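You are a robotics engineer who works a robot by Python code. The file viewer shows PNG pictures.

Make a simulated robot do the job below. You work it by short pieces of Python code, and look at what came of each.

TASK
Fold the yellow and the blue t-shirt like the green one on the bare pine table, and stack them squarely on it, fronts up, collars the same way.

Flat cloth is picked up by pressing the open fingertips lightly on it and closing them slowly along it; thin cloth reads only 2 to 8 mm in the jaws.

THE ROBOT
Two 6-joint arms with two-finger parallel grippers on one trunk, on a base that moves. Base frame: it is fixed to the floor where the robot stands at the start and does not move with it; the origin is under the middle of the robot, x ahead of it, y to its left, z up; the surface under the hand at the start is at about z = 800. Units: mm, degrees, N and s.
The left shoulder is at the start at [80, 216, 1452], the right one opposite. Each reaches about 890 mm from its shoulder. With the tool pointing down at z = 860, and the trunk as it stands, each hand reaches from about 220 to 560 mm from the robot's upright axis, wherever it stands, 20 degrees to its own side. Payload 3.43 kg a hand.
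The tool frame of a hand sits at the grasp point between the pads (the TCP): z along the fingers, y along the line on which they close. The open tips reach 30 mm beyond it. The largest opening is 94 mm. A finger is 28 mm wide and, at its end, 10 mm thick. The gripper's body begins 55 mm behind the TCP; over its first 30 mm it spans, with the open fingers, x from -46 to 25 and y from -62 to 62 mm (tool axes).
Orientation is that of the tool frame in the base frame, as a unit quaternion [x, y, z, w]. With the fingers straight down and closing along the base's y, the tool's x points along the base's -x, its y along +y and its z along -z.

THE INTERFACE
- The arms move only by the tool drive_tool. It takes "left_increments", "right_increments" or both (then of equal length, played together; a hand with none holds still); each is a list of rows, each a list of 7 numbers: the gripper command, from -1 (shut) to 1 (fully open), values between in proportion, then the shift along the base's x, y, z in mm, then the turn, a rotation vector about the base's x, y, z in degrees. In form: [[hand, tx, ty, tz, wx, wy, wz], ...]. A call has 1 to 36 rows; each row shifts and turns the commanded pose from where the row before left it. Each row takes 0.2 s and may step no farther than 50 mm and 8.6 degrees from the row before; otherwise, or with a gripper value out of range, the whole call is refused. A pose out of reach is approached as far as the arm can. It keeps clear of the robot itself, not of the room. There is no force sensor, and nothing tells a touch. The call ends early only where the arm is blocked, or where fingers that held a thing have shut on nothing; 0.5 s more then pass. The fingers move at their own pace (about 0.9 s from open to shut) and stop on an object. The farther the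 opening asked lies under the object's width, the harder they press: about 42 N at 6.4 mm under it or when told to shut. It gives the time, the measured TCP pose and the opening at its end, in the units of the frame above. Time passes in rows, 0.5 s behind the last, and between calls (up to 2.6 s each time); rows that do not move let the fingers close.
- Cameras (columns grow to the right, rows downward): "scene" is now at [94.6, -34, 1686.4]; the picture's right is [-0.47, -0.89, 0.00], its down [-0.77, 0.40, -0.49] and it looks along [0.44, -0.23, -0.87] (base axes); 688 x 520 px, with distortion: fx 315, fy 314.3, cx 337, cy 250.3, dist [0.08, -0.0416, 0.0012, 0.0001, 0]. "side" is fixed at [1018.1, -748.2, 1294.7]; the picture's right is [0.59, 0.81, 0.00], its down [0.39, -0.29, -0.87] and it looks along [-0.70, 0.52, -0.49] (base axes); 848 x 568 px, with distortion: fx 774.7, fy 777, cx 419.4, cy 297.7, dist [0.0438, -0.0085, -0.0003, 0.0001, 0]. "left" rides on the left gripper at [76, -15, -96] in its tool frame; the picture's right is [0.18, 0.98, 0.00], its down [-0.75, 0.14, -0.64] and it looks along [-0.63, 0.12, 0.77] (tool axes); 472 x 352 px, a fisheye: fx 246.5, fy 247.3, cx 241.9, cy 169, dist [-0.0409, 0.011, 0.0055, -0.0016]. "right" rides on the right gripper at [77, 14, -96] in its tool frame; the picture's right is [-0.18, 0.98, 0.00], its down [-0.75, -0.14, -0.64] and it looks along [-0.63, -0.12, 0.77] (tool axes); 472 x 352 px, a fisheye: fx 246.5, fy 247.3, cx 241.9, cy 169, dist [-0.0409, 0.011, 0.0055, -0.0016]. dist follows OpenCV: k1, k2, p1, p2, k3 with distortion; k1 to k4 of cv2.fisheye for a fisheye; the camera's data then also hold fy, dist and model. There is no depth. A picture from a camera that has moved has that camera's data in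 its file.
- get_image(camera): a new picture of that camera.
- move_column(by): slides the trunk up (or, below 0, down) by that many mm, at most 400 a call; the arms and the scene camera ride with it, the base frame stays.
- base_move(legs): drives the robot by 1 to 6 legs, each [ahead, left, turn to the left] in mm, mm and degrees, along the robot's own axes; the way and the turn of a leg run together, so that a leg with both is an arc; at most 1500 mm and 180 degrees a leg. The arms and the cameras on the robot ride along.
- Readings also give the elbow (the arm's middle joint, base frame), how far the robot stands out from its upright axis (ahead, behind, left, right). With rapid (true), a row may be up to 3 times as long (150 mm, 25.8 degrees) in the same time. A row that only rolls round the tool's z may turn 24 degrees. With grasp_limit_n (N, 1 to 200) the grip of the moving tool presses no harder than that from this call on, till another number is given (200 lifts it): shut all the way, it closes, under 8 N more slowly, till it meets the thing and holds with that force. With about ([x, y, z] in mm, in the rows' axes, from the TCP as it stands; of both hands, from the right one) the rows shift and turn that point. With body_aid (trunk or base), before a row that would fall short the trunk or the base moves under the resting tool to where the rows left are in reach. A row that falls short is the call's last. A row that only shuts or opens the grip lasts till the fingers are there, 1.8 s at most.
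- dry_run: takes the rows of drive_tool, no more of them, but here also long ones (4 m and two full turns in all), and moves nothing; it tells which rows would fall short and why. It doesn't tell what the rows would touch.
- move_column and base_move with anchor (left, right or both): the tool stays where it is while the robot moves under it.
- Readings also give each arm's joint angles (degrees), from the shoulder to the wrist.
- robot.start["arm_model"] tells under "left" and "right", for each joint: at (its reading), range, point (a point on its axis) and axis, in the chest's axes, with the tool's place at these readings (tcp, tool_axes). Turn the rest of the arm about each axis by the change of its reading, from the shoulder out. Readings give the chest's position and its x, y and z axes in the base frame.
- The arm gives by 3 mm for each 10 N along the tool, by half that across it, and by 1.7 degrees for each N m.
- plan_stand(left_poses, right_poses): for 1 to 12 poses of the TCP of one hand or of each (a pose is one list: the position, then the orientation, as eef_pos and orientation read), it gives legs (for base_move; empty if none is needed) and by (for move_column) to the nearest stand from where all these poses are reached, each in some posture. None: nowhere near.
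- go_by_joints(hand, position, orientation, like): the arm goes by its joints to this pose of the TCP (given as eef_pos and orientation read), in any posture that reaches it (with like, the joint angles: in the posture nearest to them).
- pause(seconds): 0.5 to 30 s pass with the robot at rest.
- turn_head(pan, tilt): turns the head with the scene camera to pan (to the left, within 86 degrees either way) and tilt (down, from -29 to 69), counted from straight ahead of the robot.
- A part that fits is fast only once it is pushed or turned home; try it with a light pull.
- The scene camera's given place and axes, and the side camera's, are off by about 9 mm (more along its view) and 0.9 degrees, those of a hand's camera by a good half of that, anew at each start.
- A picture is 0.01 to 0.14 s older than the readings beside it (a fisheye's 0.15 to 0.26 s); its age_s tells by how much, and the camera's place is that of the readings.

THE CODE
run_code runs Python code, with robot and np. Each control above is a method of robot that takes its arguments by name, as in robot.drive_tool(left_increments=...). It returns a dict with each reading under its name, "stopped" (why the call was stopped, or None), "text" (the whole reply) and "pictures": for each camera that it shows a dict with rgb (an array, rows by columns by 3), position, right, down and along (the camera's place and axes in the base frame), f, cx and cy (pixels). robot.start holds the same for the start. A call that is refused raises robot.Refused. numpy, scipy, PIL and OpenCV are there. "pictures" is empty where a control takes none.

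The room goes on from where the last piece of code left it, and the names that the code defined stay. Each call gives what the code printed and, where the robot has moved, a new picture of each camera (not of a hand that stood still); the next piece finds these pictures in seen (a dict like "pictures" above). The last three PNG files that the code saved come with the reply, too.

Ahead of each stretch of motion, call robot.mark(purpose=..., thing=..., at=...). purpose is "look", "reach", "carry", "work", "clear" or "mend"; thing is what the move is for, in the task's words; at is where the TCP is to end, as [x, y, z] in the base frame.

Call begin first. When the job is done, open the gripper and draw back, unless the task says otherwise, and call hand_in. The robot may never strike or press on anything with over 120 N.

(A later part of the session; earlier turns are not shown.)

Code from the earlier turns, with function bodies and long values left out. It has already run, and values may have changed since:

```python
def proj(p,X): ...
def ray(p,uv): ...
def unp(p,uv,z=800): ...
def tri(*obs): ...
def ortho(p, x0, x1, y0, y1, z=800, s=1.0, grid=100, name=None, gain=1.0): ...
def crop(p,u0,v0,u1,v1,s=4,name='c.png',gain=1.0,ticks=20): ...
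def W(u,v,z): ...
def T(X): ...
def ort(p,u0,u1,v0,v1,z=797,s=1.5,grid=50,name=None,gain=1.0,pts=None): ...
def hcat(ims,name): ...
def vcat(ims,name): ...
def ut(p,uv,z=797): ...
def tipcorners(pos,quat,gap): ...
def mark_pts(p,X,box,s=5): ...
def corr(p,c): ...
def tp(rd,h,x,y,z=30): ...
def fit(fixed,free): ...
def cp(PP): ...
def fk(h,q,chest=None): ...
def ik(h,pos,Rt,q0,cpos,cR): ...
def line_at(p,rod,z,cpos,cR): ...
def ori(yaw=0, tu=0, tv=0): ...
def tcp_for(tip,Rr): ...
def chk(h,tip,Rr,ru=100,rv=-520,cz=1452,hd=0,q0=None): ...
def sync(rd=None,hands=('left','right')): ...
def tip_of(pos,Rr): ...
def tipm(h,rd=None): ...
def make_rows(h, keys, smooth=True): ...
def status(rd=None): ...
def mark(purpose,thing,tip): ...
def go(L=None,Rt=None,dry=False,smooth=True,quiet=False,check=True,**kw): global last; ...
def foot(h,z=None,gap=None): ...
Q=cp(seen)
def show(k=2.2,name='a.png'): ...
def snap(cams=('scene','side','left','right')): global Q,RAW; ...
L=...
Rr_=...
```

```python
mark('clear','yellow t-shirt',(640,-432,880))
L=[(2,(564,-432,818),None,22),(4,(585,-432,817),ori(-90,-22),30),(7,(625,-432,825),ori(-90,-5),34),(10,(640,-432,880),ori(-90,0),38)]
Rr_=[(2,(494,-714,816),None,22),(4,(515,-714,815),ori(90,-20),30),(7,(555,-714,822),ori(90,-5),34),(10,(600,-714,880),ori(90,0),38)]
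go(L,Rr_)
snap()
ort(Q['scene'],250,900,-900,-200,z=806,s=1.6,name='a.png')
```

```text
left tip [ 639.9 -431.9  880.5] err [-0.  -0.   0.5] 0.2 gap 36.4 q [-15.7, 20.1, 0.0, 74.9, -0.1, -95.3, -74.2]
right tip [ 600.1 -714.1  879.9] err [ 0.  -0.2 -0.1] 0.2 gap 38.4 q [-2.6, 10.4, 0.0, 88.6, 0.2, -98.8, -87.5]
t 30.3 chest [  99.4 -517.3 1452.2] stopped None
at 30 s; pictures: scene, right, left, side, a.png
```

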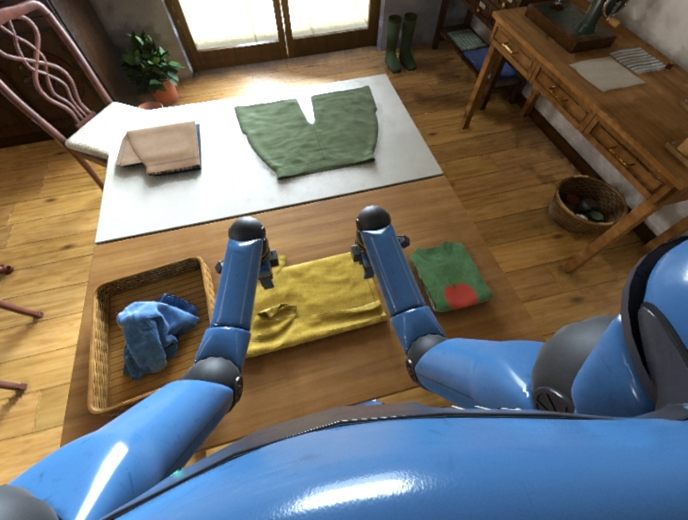

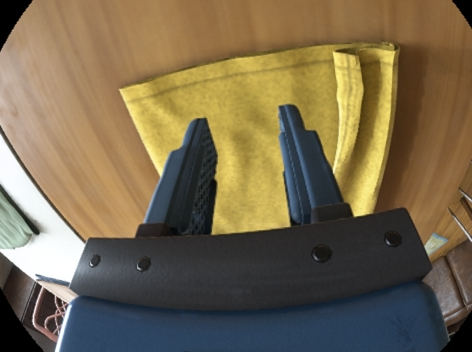

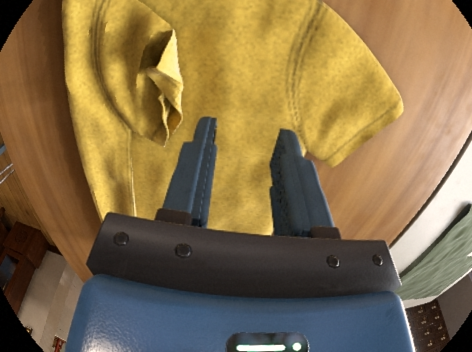

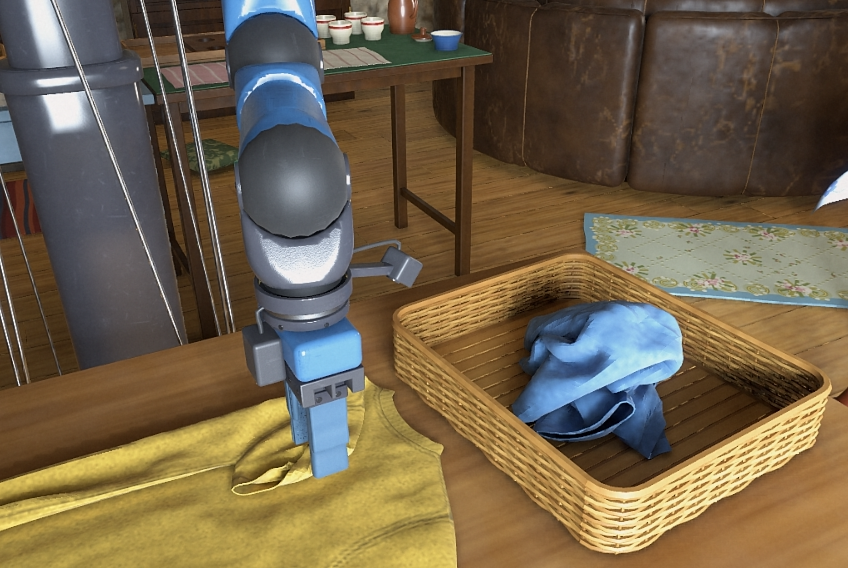

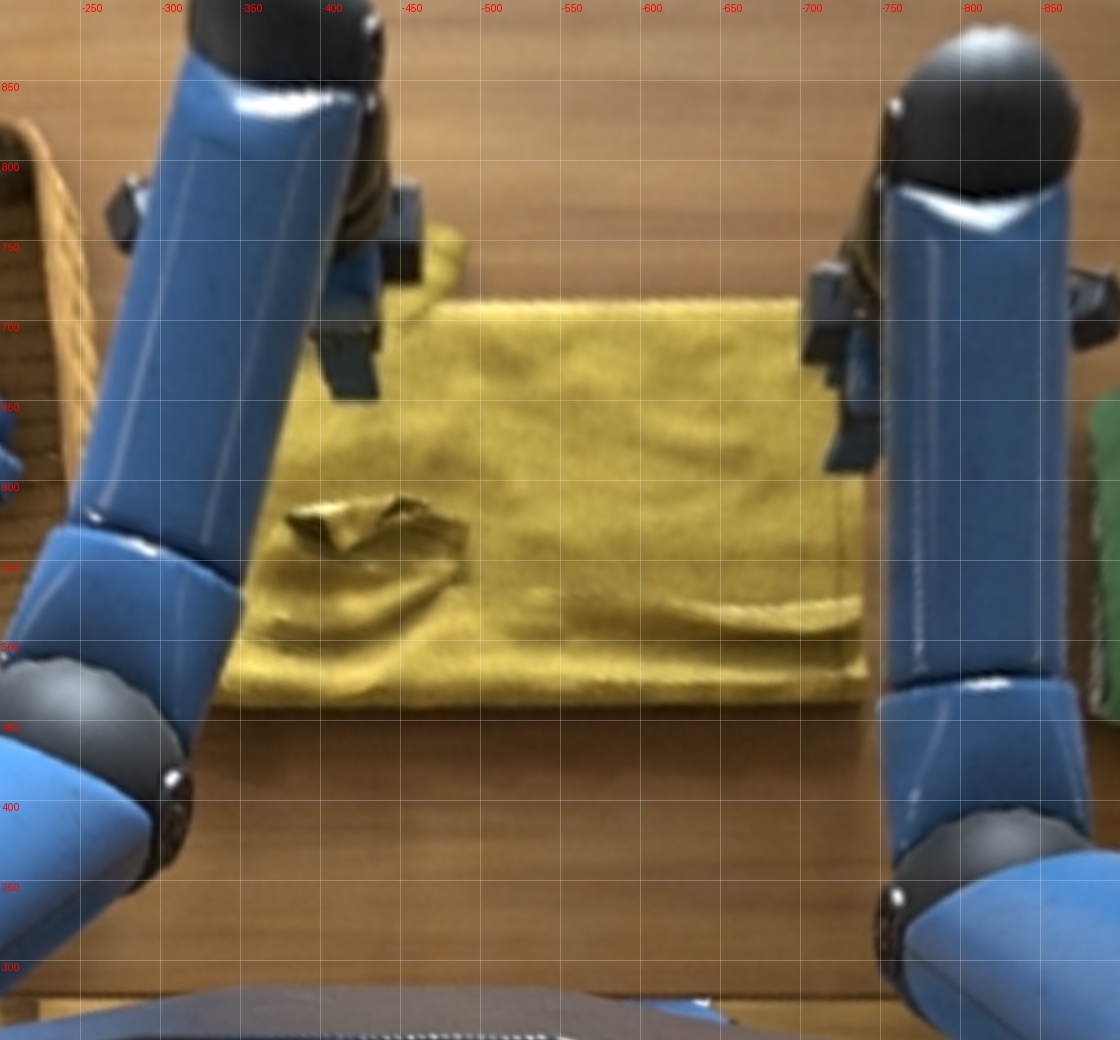

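```python
hcat([crop(Q['left'],40,0,240,220,s=3.6,name=None,gain=1.1),crop(Q['right'],270,20,430,220,s=3.9,name=None,gain=1.1)],'a.png')
crop(Q['side'],0,370,460,568,s=3,name='b.png')
hcat([ort(Q['left'],430,830,-600,-280,z=806,s=2,pts=None),ort(Q['right'],430,830,-800,-480,z=806,s=2)],'c.png')
```

```text
at 30 s; pictures: a.png, b.png, c.png
```

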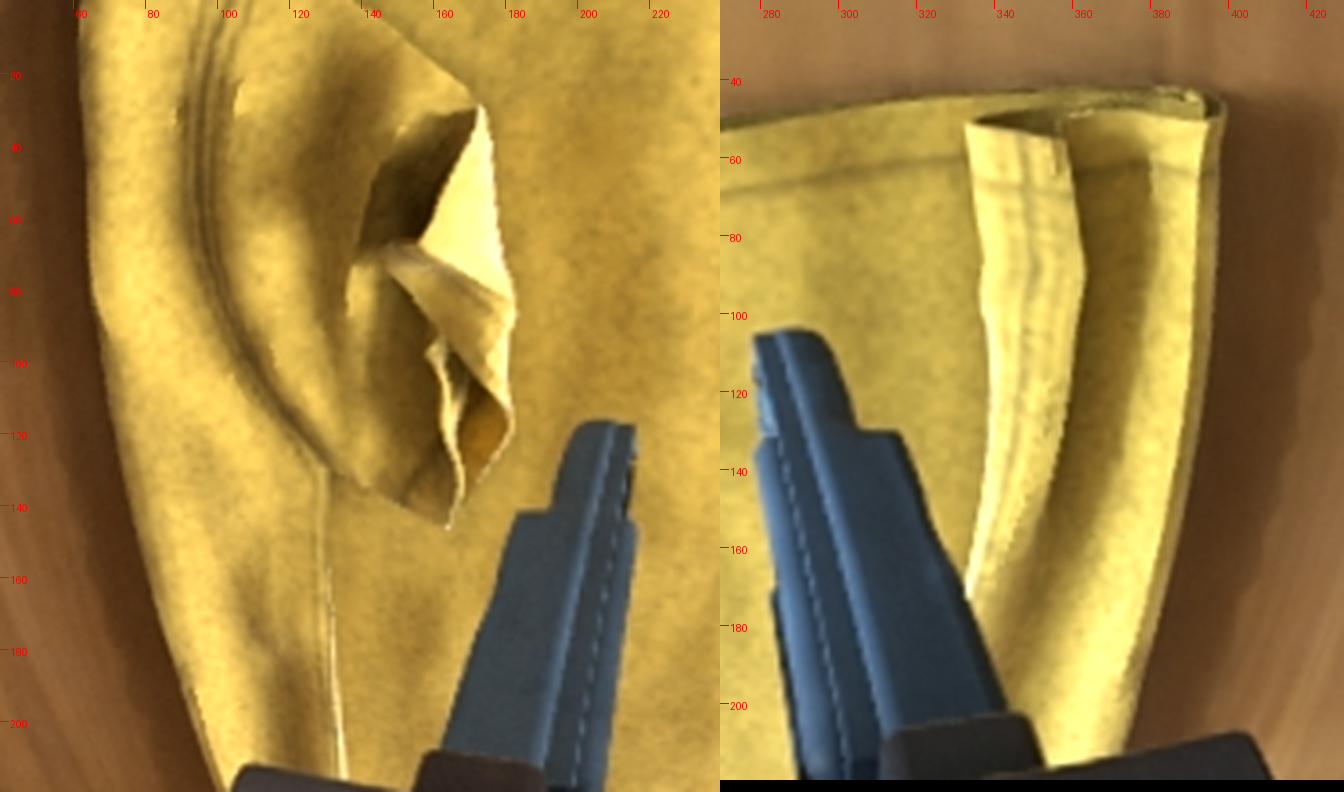

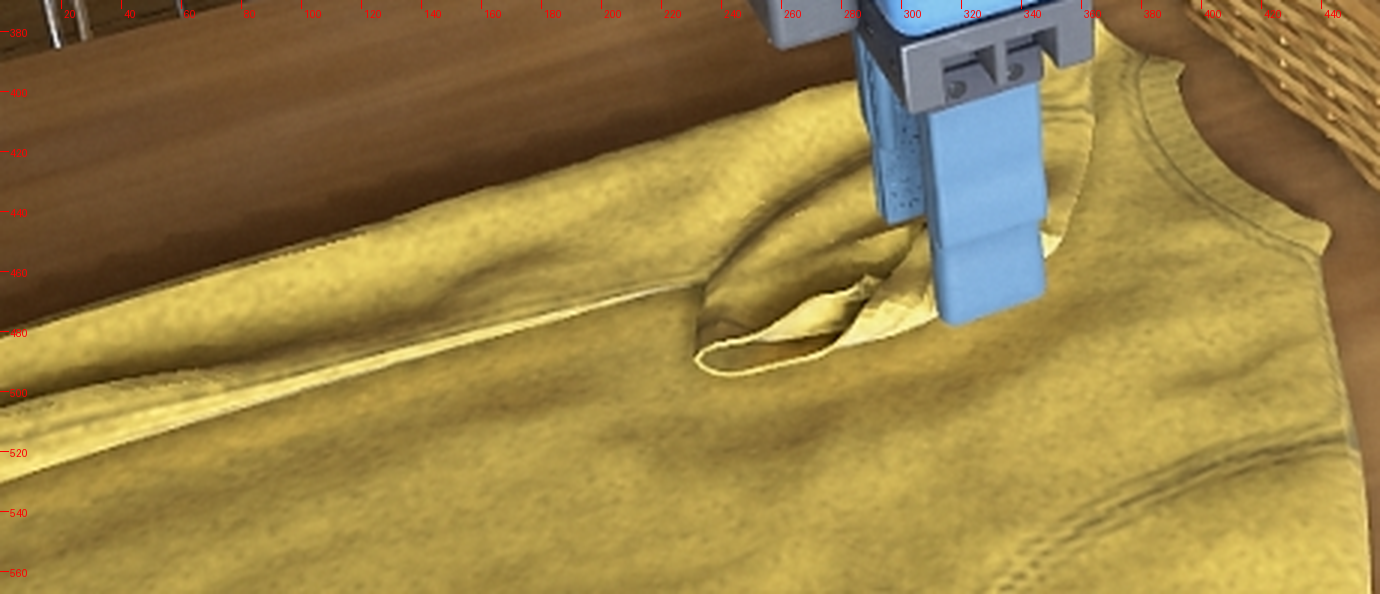

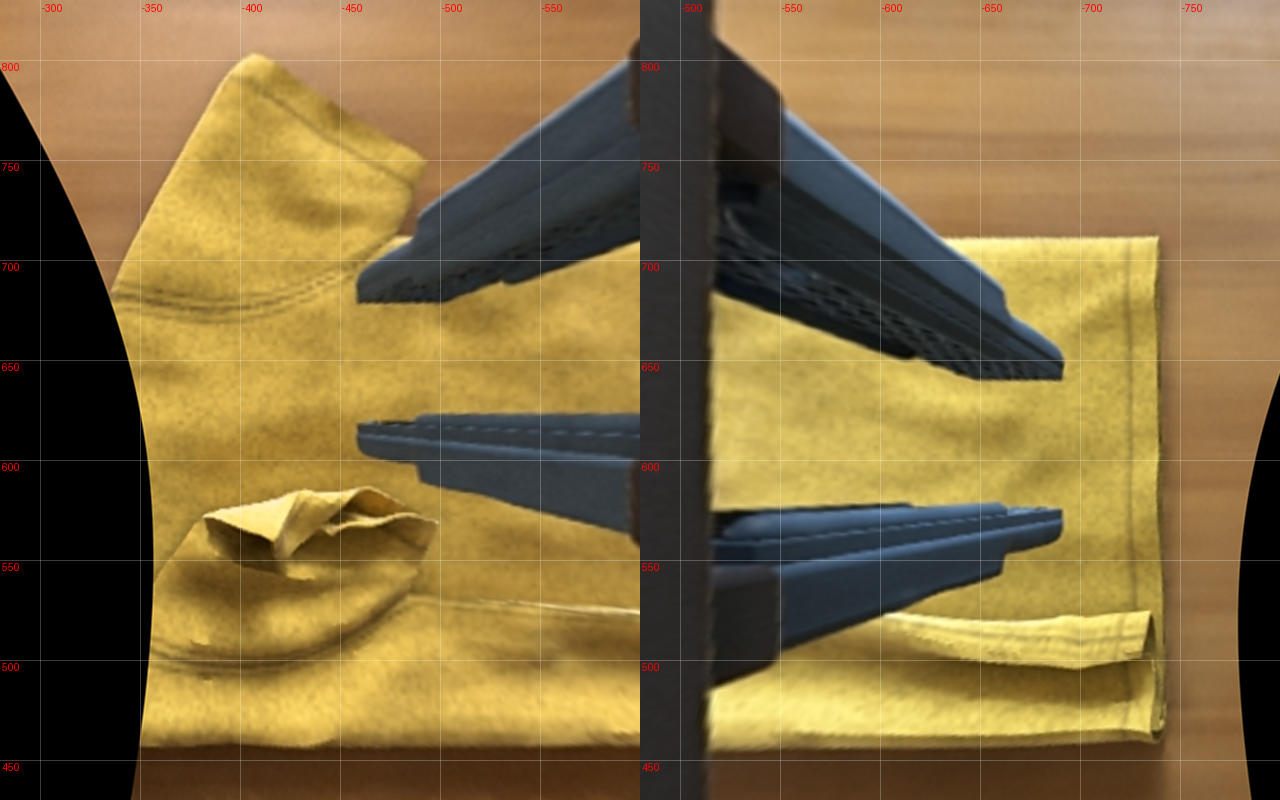

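```python
mark('work','yellow t-shirt',(640,-412,810))
L=[(3,(545,-415,860),ori(-90),20),(5,(515,-412,828),None,14),(7,(530,-410,811),None,14),(12,(625,-410,809),None,14),(15,(675,-425,850),None,36)]
Rr_=[(3,(500,-716,858),ori(90),20),(5,(468,-718,830),None,14),(7,(478,-718,812),None,14),(12,(550,-718,809),None,14),(15,(630,-716,850),None,36)]
go(L,Rr_)
snap()
hcat([ort(Q['left'],430,830,-600,-280,z=806,s=2,pts=None),ort(Q['right'],430,830,-800,-480,z=806,s=2)],'c.png')
crop(Q['side'],0,370,460,568,s=3,name='b.png')
```

```text
left tip [ 675.4 -425.3  850.9] err [ 0.5 -0.4  0.9] 0.1 gap 36.4 q [-13.9, 27.0, 0.0, 58.8, -0.1, -85.9, -76.0]
right tip [ 630.  -715.6  850.3] err [0.  0.3 0.3] 0.2 gap 36.0 q [-2.3, 15.6, 0.0, 76.0, 0.2, -91.6, -87.8]
t 33.8 chest [  98.9 -517.2 1452.2] stopped None
at 34 s; pictures: scene, right, left, side, c.png, b.png
```

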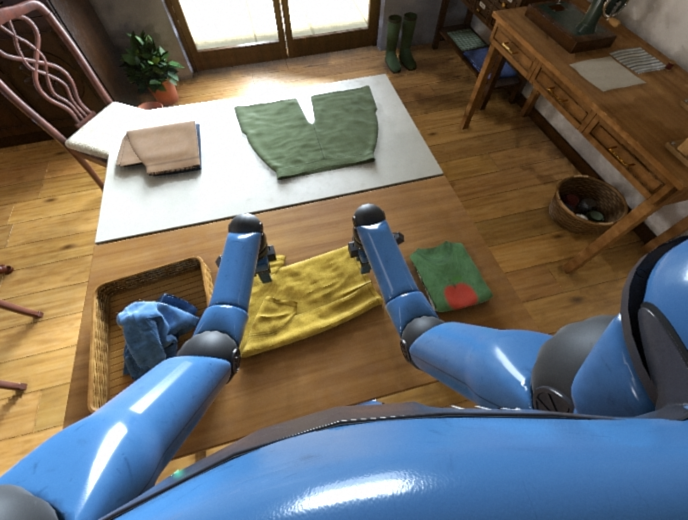

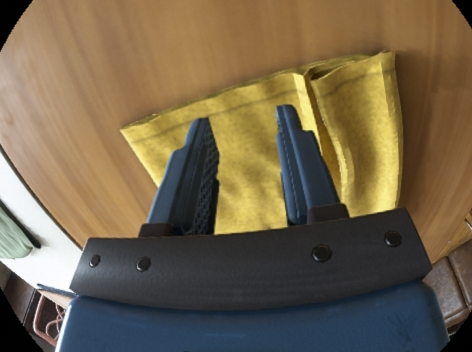

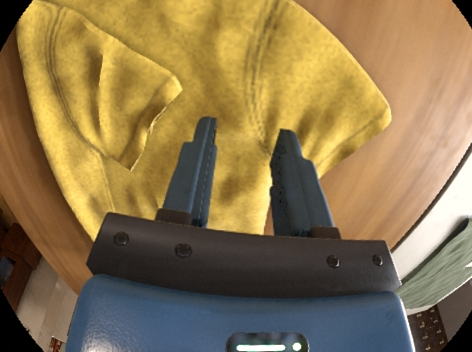

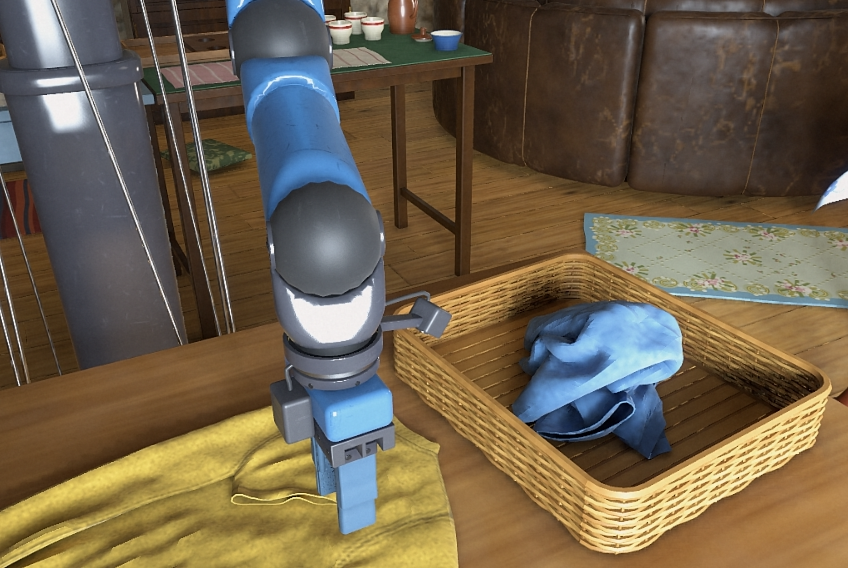

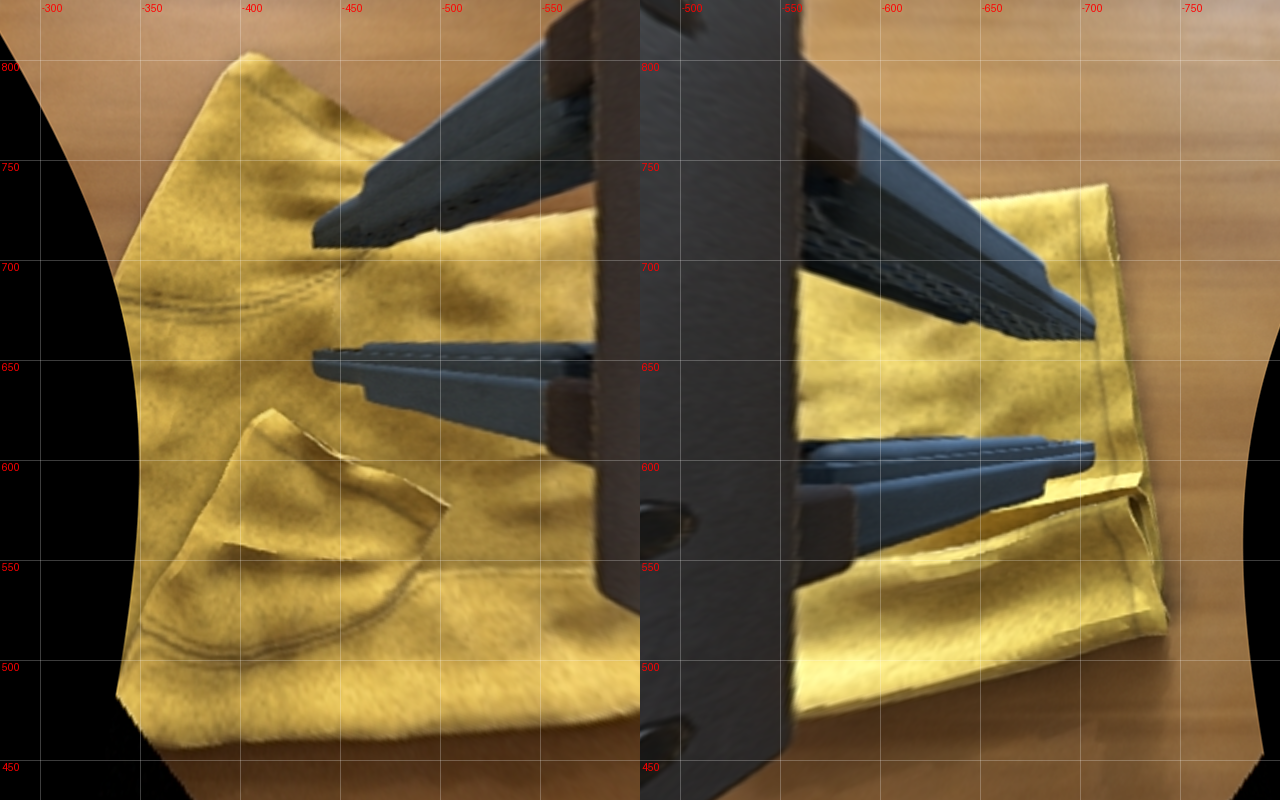

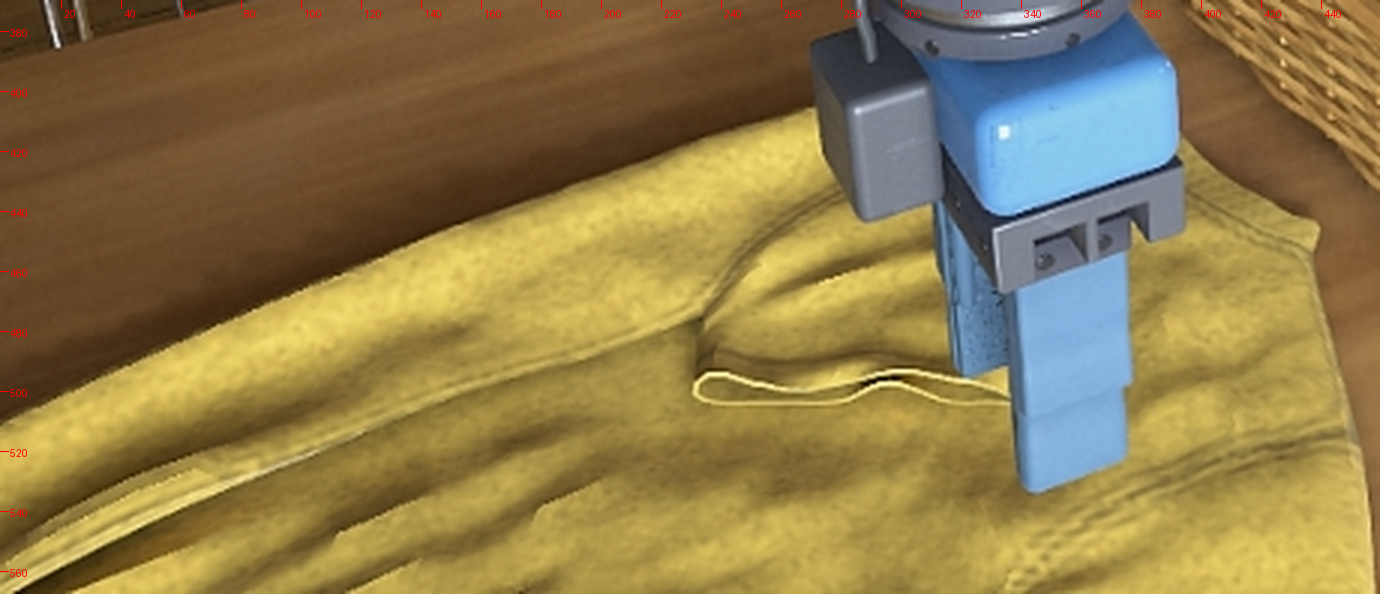

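```python
ort(Q['scene'],400,850,-850,-250,z=806,s=2,name='a.png')
crop(Q['right'],100,20,430,250,s=4,name='b.png')
```

```text
at 34 s; pictures: a.png, b.png
```

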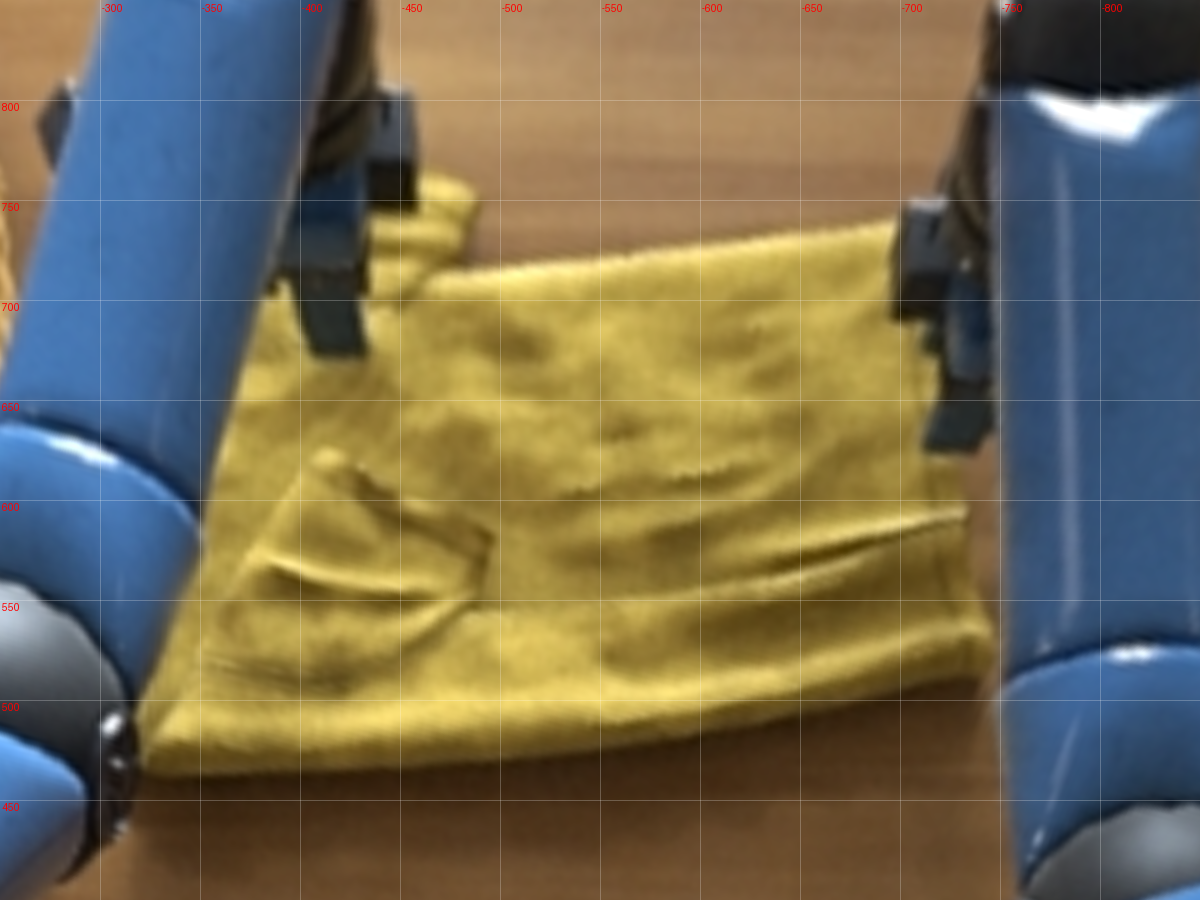

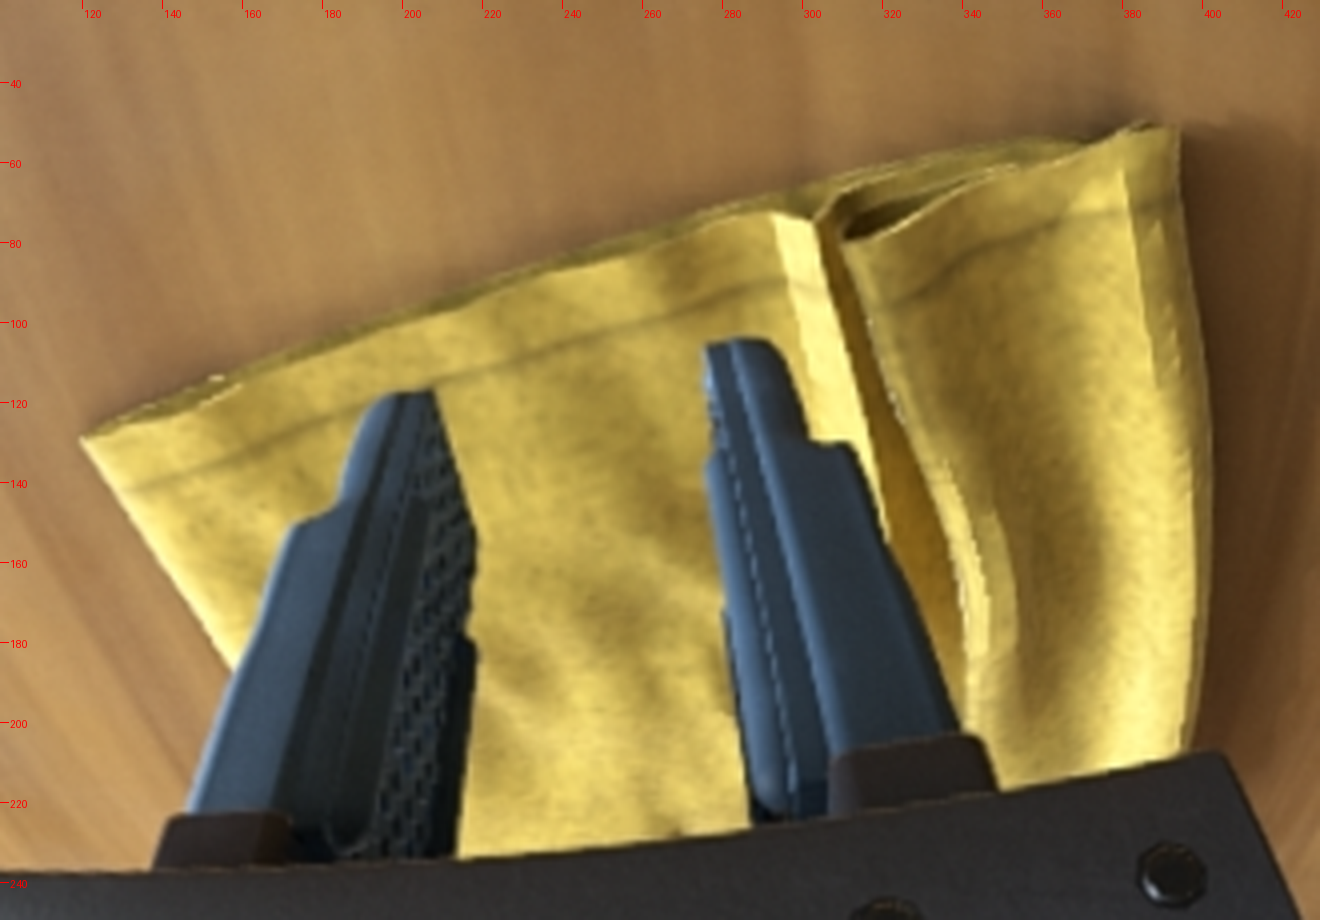

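```python
mark('mend','yellow t-shirt',(700,-640,803))
last=robot.move_column(by=-120,anchor='both'); sync(); status()
L=[(5,(700,-600,850),ori(-90),14),(7,(700,-645,825),None,14),(9,(700,-648,806),None,14),(10,(700,-648,801),None,14)]
Rr_=[(5,(545,-718,840),ori(90),14),(7,(538,-718,825),None,14),(9,(538,-718,808),None,14),(10,(538,-718,803),None,14)]
go(L,Rr_)
```

```text
left tip [ 675.7 -425.1  850.3] err [0. 0. 0.] 0.0 gap 36.4 q [-13.8, 26.9, 0.0, 80.0, -0.1, -107.0, -76.1]
right tip [ 630.4 -715.6  850.4] err [0. 0. 0.] 0.0 gap 36.0 q [-2.3, 17.4, 0.0, 94.7, 0.2, -112.0, -87.8]
t 36.1 chest [  99.2 -517.2 1335.1] stopped None
Traceback (most recent call last):
  File "code25", line 6, in <module>
    go(L,Rr_)
    ~~^^^^^^^
  File "code15", line 14, in go
    if 'would fall short' in txt: raise RuntimeError(txt)
                                  ^^^^^^^^^^^^^^^^^^^^^^^
RuntimeError: left hand would fall short: row 9 (row 9: the arm is stretched; short by 9.0 mm and 0.0 degrees; the last pose is in reach with the trunk moved by -50.0 mm; with body_aid the robot looks for a place from which the rows are in reach)
at 36 s; pictures: scene, side
```

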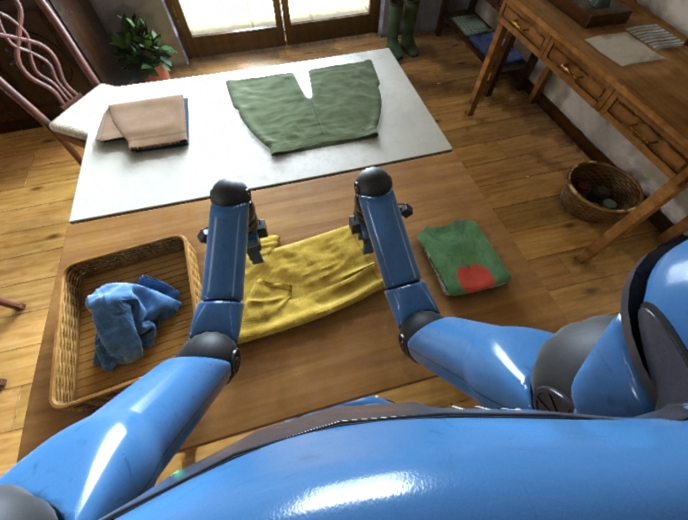

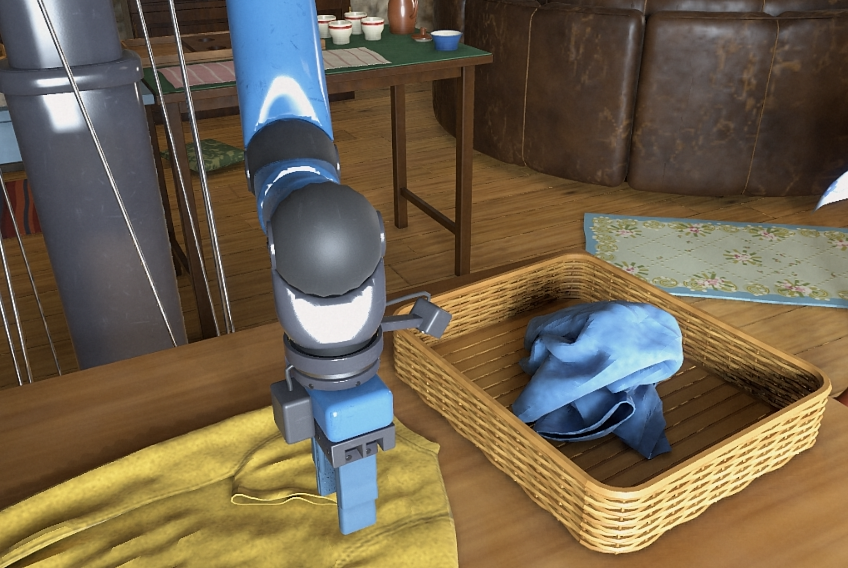

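```python
L=[(5,(685,-610,848),ori(-90,0,-8),14),(7,(685,-660,825),ori(-90,0,-10),14),(9,(685,-662,808),None,14),(10,(685,-662,803.5),None,14)]
Rr_=[(5,(545,-718,840),ori(90),14),(7,(538,-718,825),None,14),(9,(538,-718,808),None,14),(10,(538,-718,803),None,14)]
go(L,Rr_)
```

```text
left tip [ 684.4 -662.1  804.8] err [-0.7  0.   1.3] 0.4 gap 14.4 q [-32.2, 45.4, 0.0, 38.8, 8.7, -78.6, -59.1]
right tip [ 538.1 -718.4  805. ] err [-0.1 -0.5  2. ] 0.4 gap 13.6 q [-2.4, 1.5, 0.0, 107.6, 0.1, -108.6, -87.6]
t 38.7 chest [  98.6 -517.  1332.7] stopped None
at 39 s; pictures: scene, right, left, side
```

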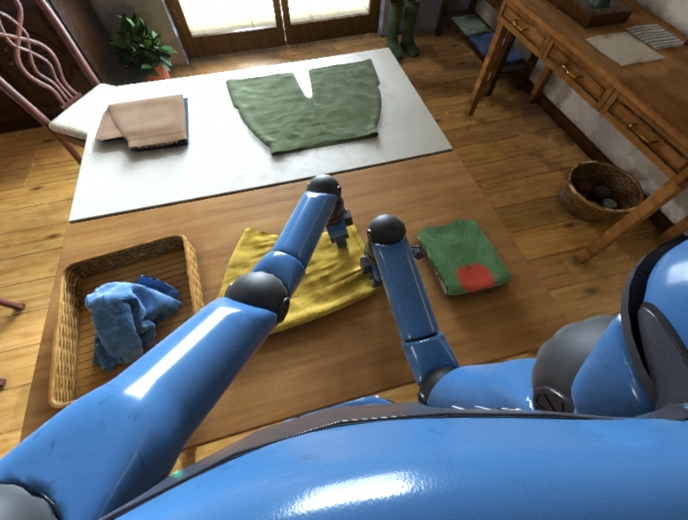

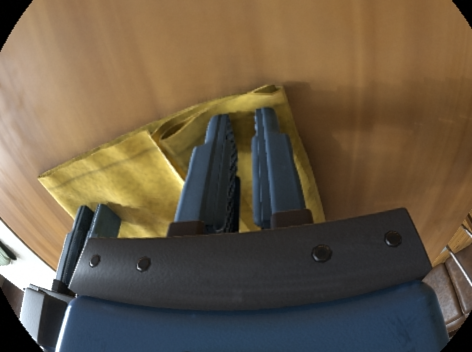

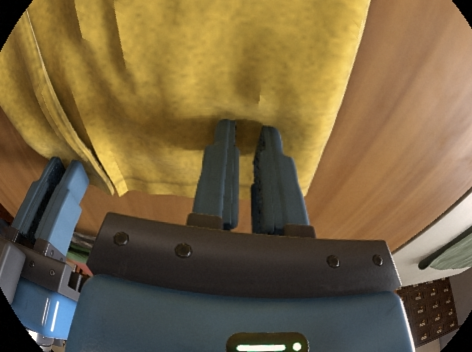

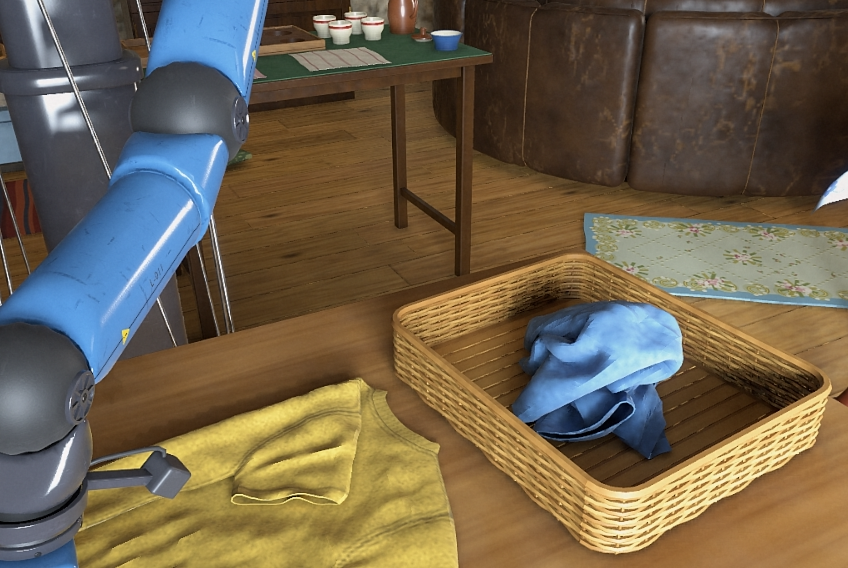

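```python
mark('mend','yellow t-shirt',(482,-717,803))
L=[(6,(666,-680,803.5),None,14)]
Rr_=[(6,(482,-717,803.5),None,14)]
go(L,Rr_)
snap()
ort(Q['scene'],400,850,-850,-250,z=806,s=2,name='a.png')
```

```text
left tip [ 665.4 -680.4  804.6] err [-0.8 -0.3  1.1] 0.4 gap 14.4 q [-34.7, 43.6, 0.0, 42.2, 8.3, -79.9, -56.4]
right tip [ 483.  -717.8  805.4] err [ 0.6 -0.8  1.9] 0.7 gap 13.6 q [-2.9, -7.2, 0.0, 116.9, 0.1, -109.0, -87.1]
t 40.3 chest [  98.5 -517.1 1332.6] stopped None
at 40 s; pictures: scene, right, left, side, a.png
```

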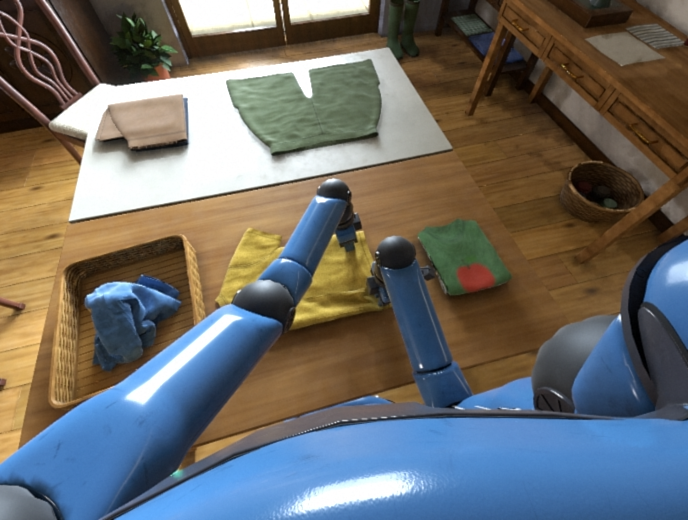

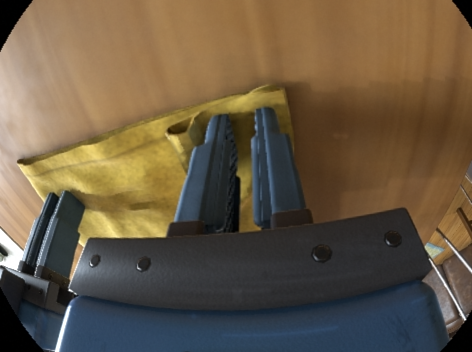

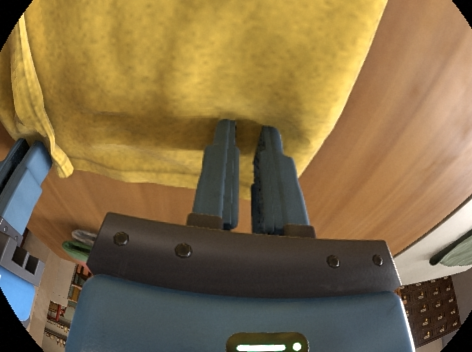

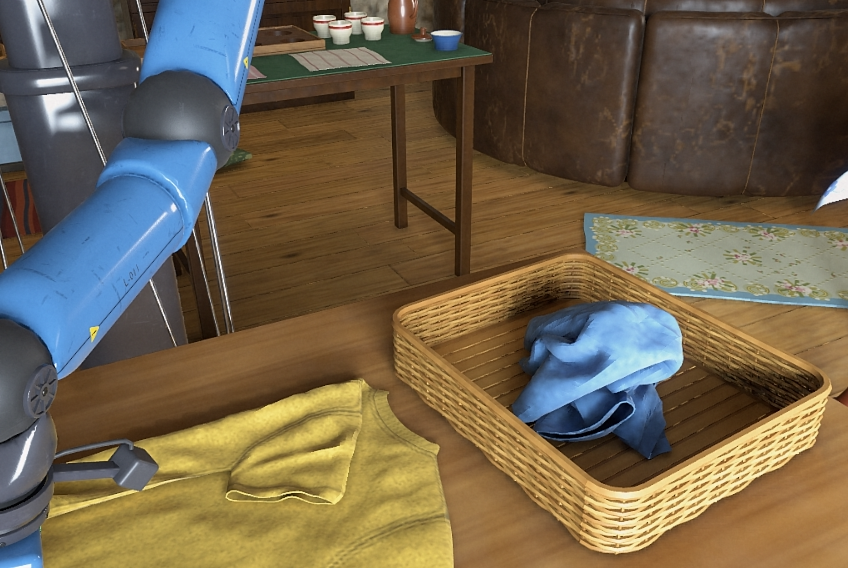

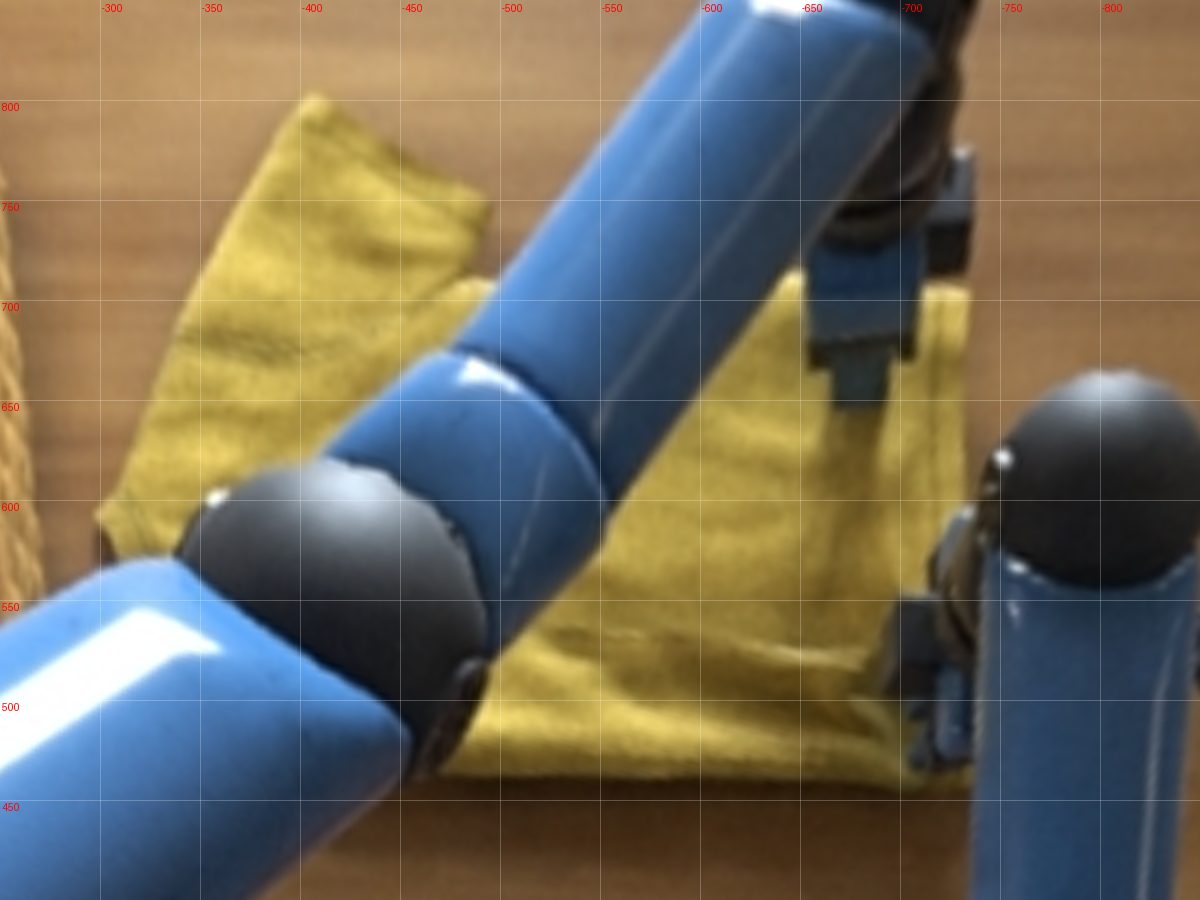

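```python
mark('reach','yellow t-shirt',(773,-433,822))
L=[(2,(668,-675,830),None,14),(6,(730,-530,850),ori(-108,0,-3),30),(10,(773,-433,822),ori(-121),34)]
Rr_=[(2,(483,-717,832),None,14),(6,(600,-715,850),ori(90),30),(10,(695,-712,822),None,34)]
go(L,Rr_)
snap()
hcat([ort(Q['left'],620,860,-560,-300,z=805,s=2.7,pts=foot('left')),ort(Q['right'],560,800,-800,-540,z=805,s=2.7,pts=foot('right'))],'a.png')
```

```text
Traceback (most recent call last):
  File "code28", line 5, in <module>
    go(L,Rr_)
    ~~^^^^^^^
  File "code15", line 14, in go
    if 'would fall short' in txt: raise RuntimeError(txt)
                                  ^^^^^^^^^^^^^^^^^^^^^^^
RuntimeError: right hand would fall short: row 4, 5 (row 4: joint 5 at its end (1 is at the shoulder); short by 33.0 mm and 0.0 degrees; no clear posture reaches the last pose from here; it does with the base 100.0 mm ahead and 0.0 to the left; it does with the tool turned by [12.0, 9.0, 0.0] degrees about the base axes; with body_aid the robot looks for a place from which the rows are in reach)
at 40 s; pictures: scene, side
```

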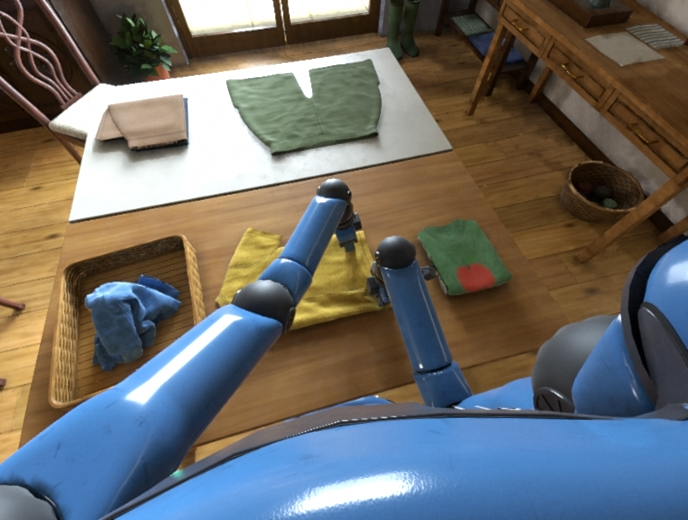

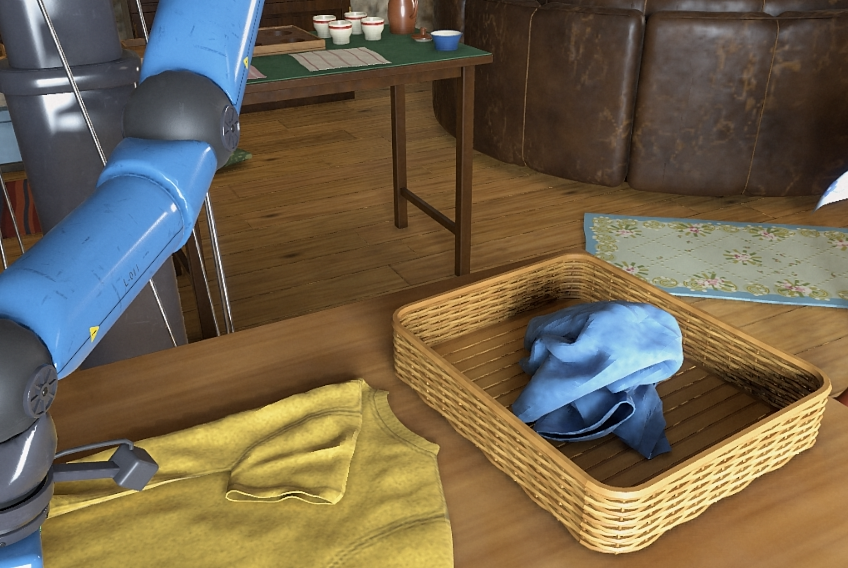

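```python
L=[(2,(668,-670,830),None,14),(6,(730,-520,850),ori(-108,0,-3),30),(9,(773,-433,822),ori(-121),34)]
Rr_=[(2,(485,-717,830),ori(90,5),14),(4,(520,-717,845),ori(90,12),20),(8,(640,-715,845),ori(90,6),30),(11,(695,-712,822),ori(90),34)]
go(L,Rr_,dry=True)
```

```text
rows 11 max step 50.4 4.8 every row is in reach
at 40 s; pictures: scene, side
```

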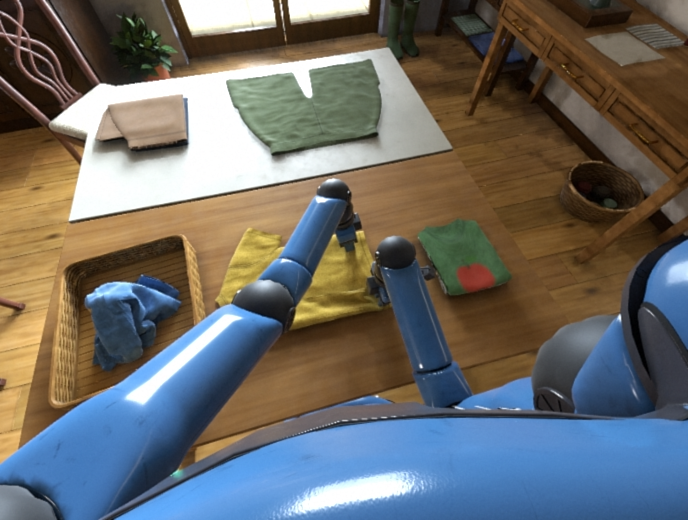

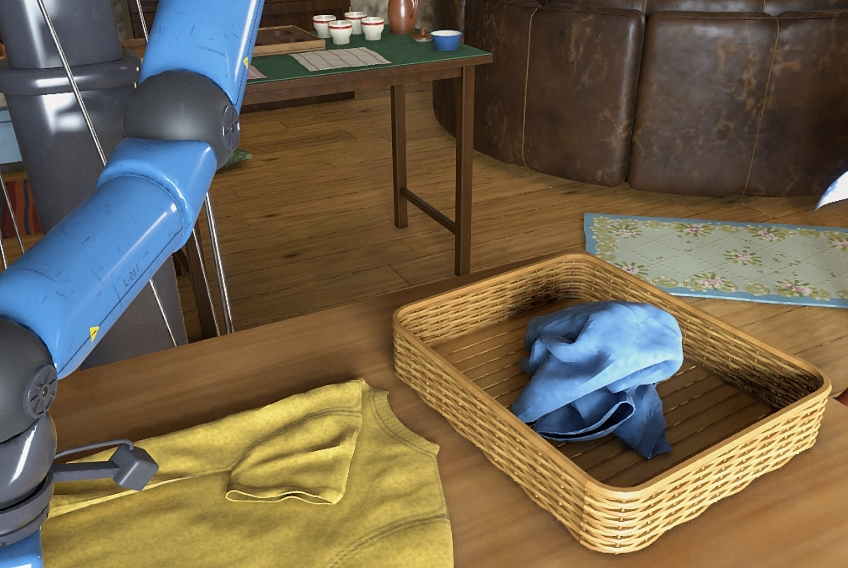

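```python
L=[(2,(668,-668,830),None,14),(7,(732,-515,848),ori(-108,0,-3),30),(11,(773,-433,822),ori(-121),34)]
go(L,Rr_)
snap()
hcat([ort(Q['left'],620,860,-560,-300,z=805,s=2.7,pts=foot('left')),ort(Q['right'],560,800,-800,-540,z=805,s=2.7,pts=foot('right'))],'a.png')
```

```text
left tip [ 771.9 -433.9  822.4] err [-1.1 -0.8  0.4] 0.2 gap 34.4 q [-12.4, 47.3, 0.0, 39.1, 0.2, -86.2, -108.6]
right tip [ 694.7 -712.5  822.4] err [-0.4 -0.4  0.4] 0.2 gap 34.4 q [-2.5, 27.0, 0.0, 75.1, -0.1, -102.0, -87.7]
t 43.9 chest [  99.  -517.3 1332.7] stopped None
at 44 s; pictures: scene, right, left, side, a.png
```

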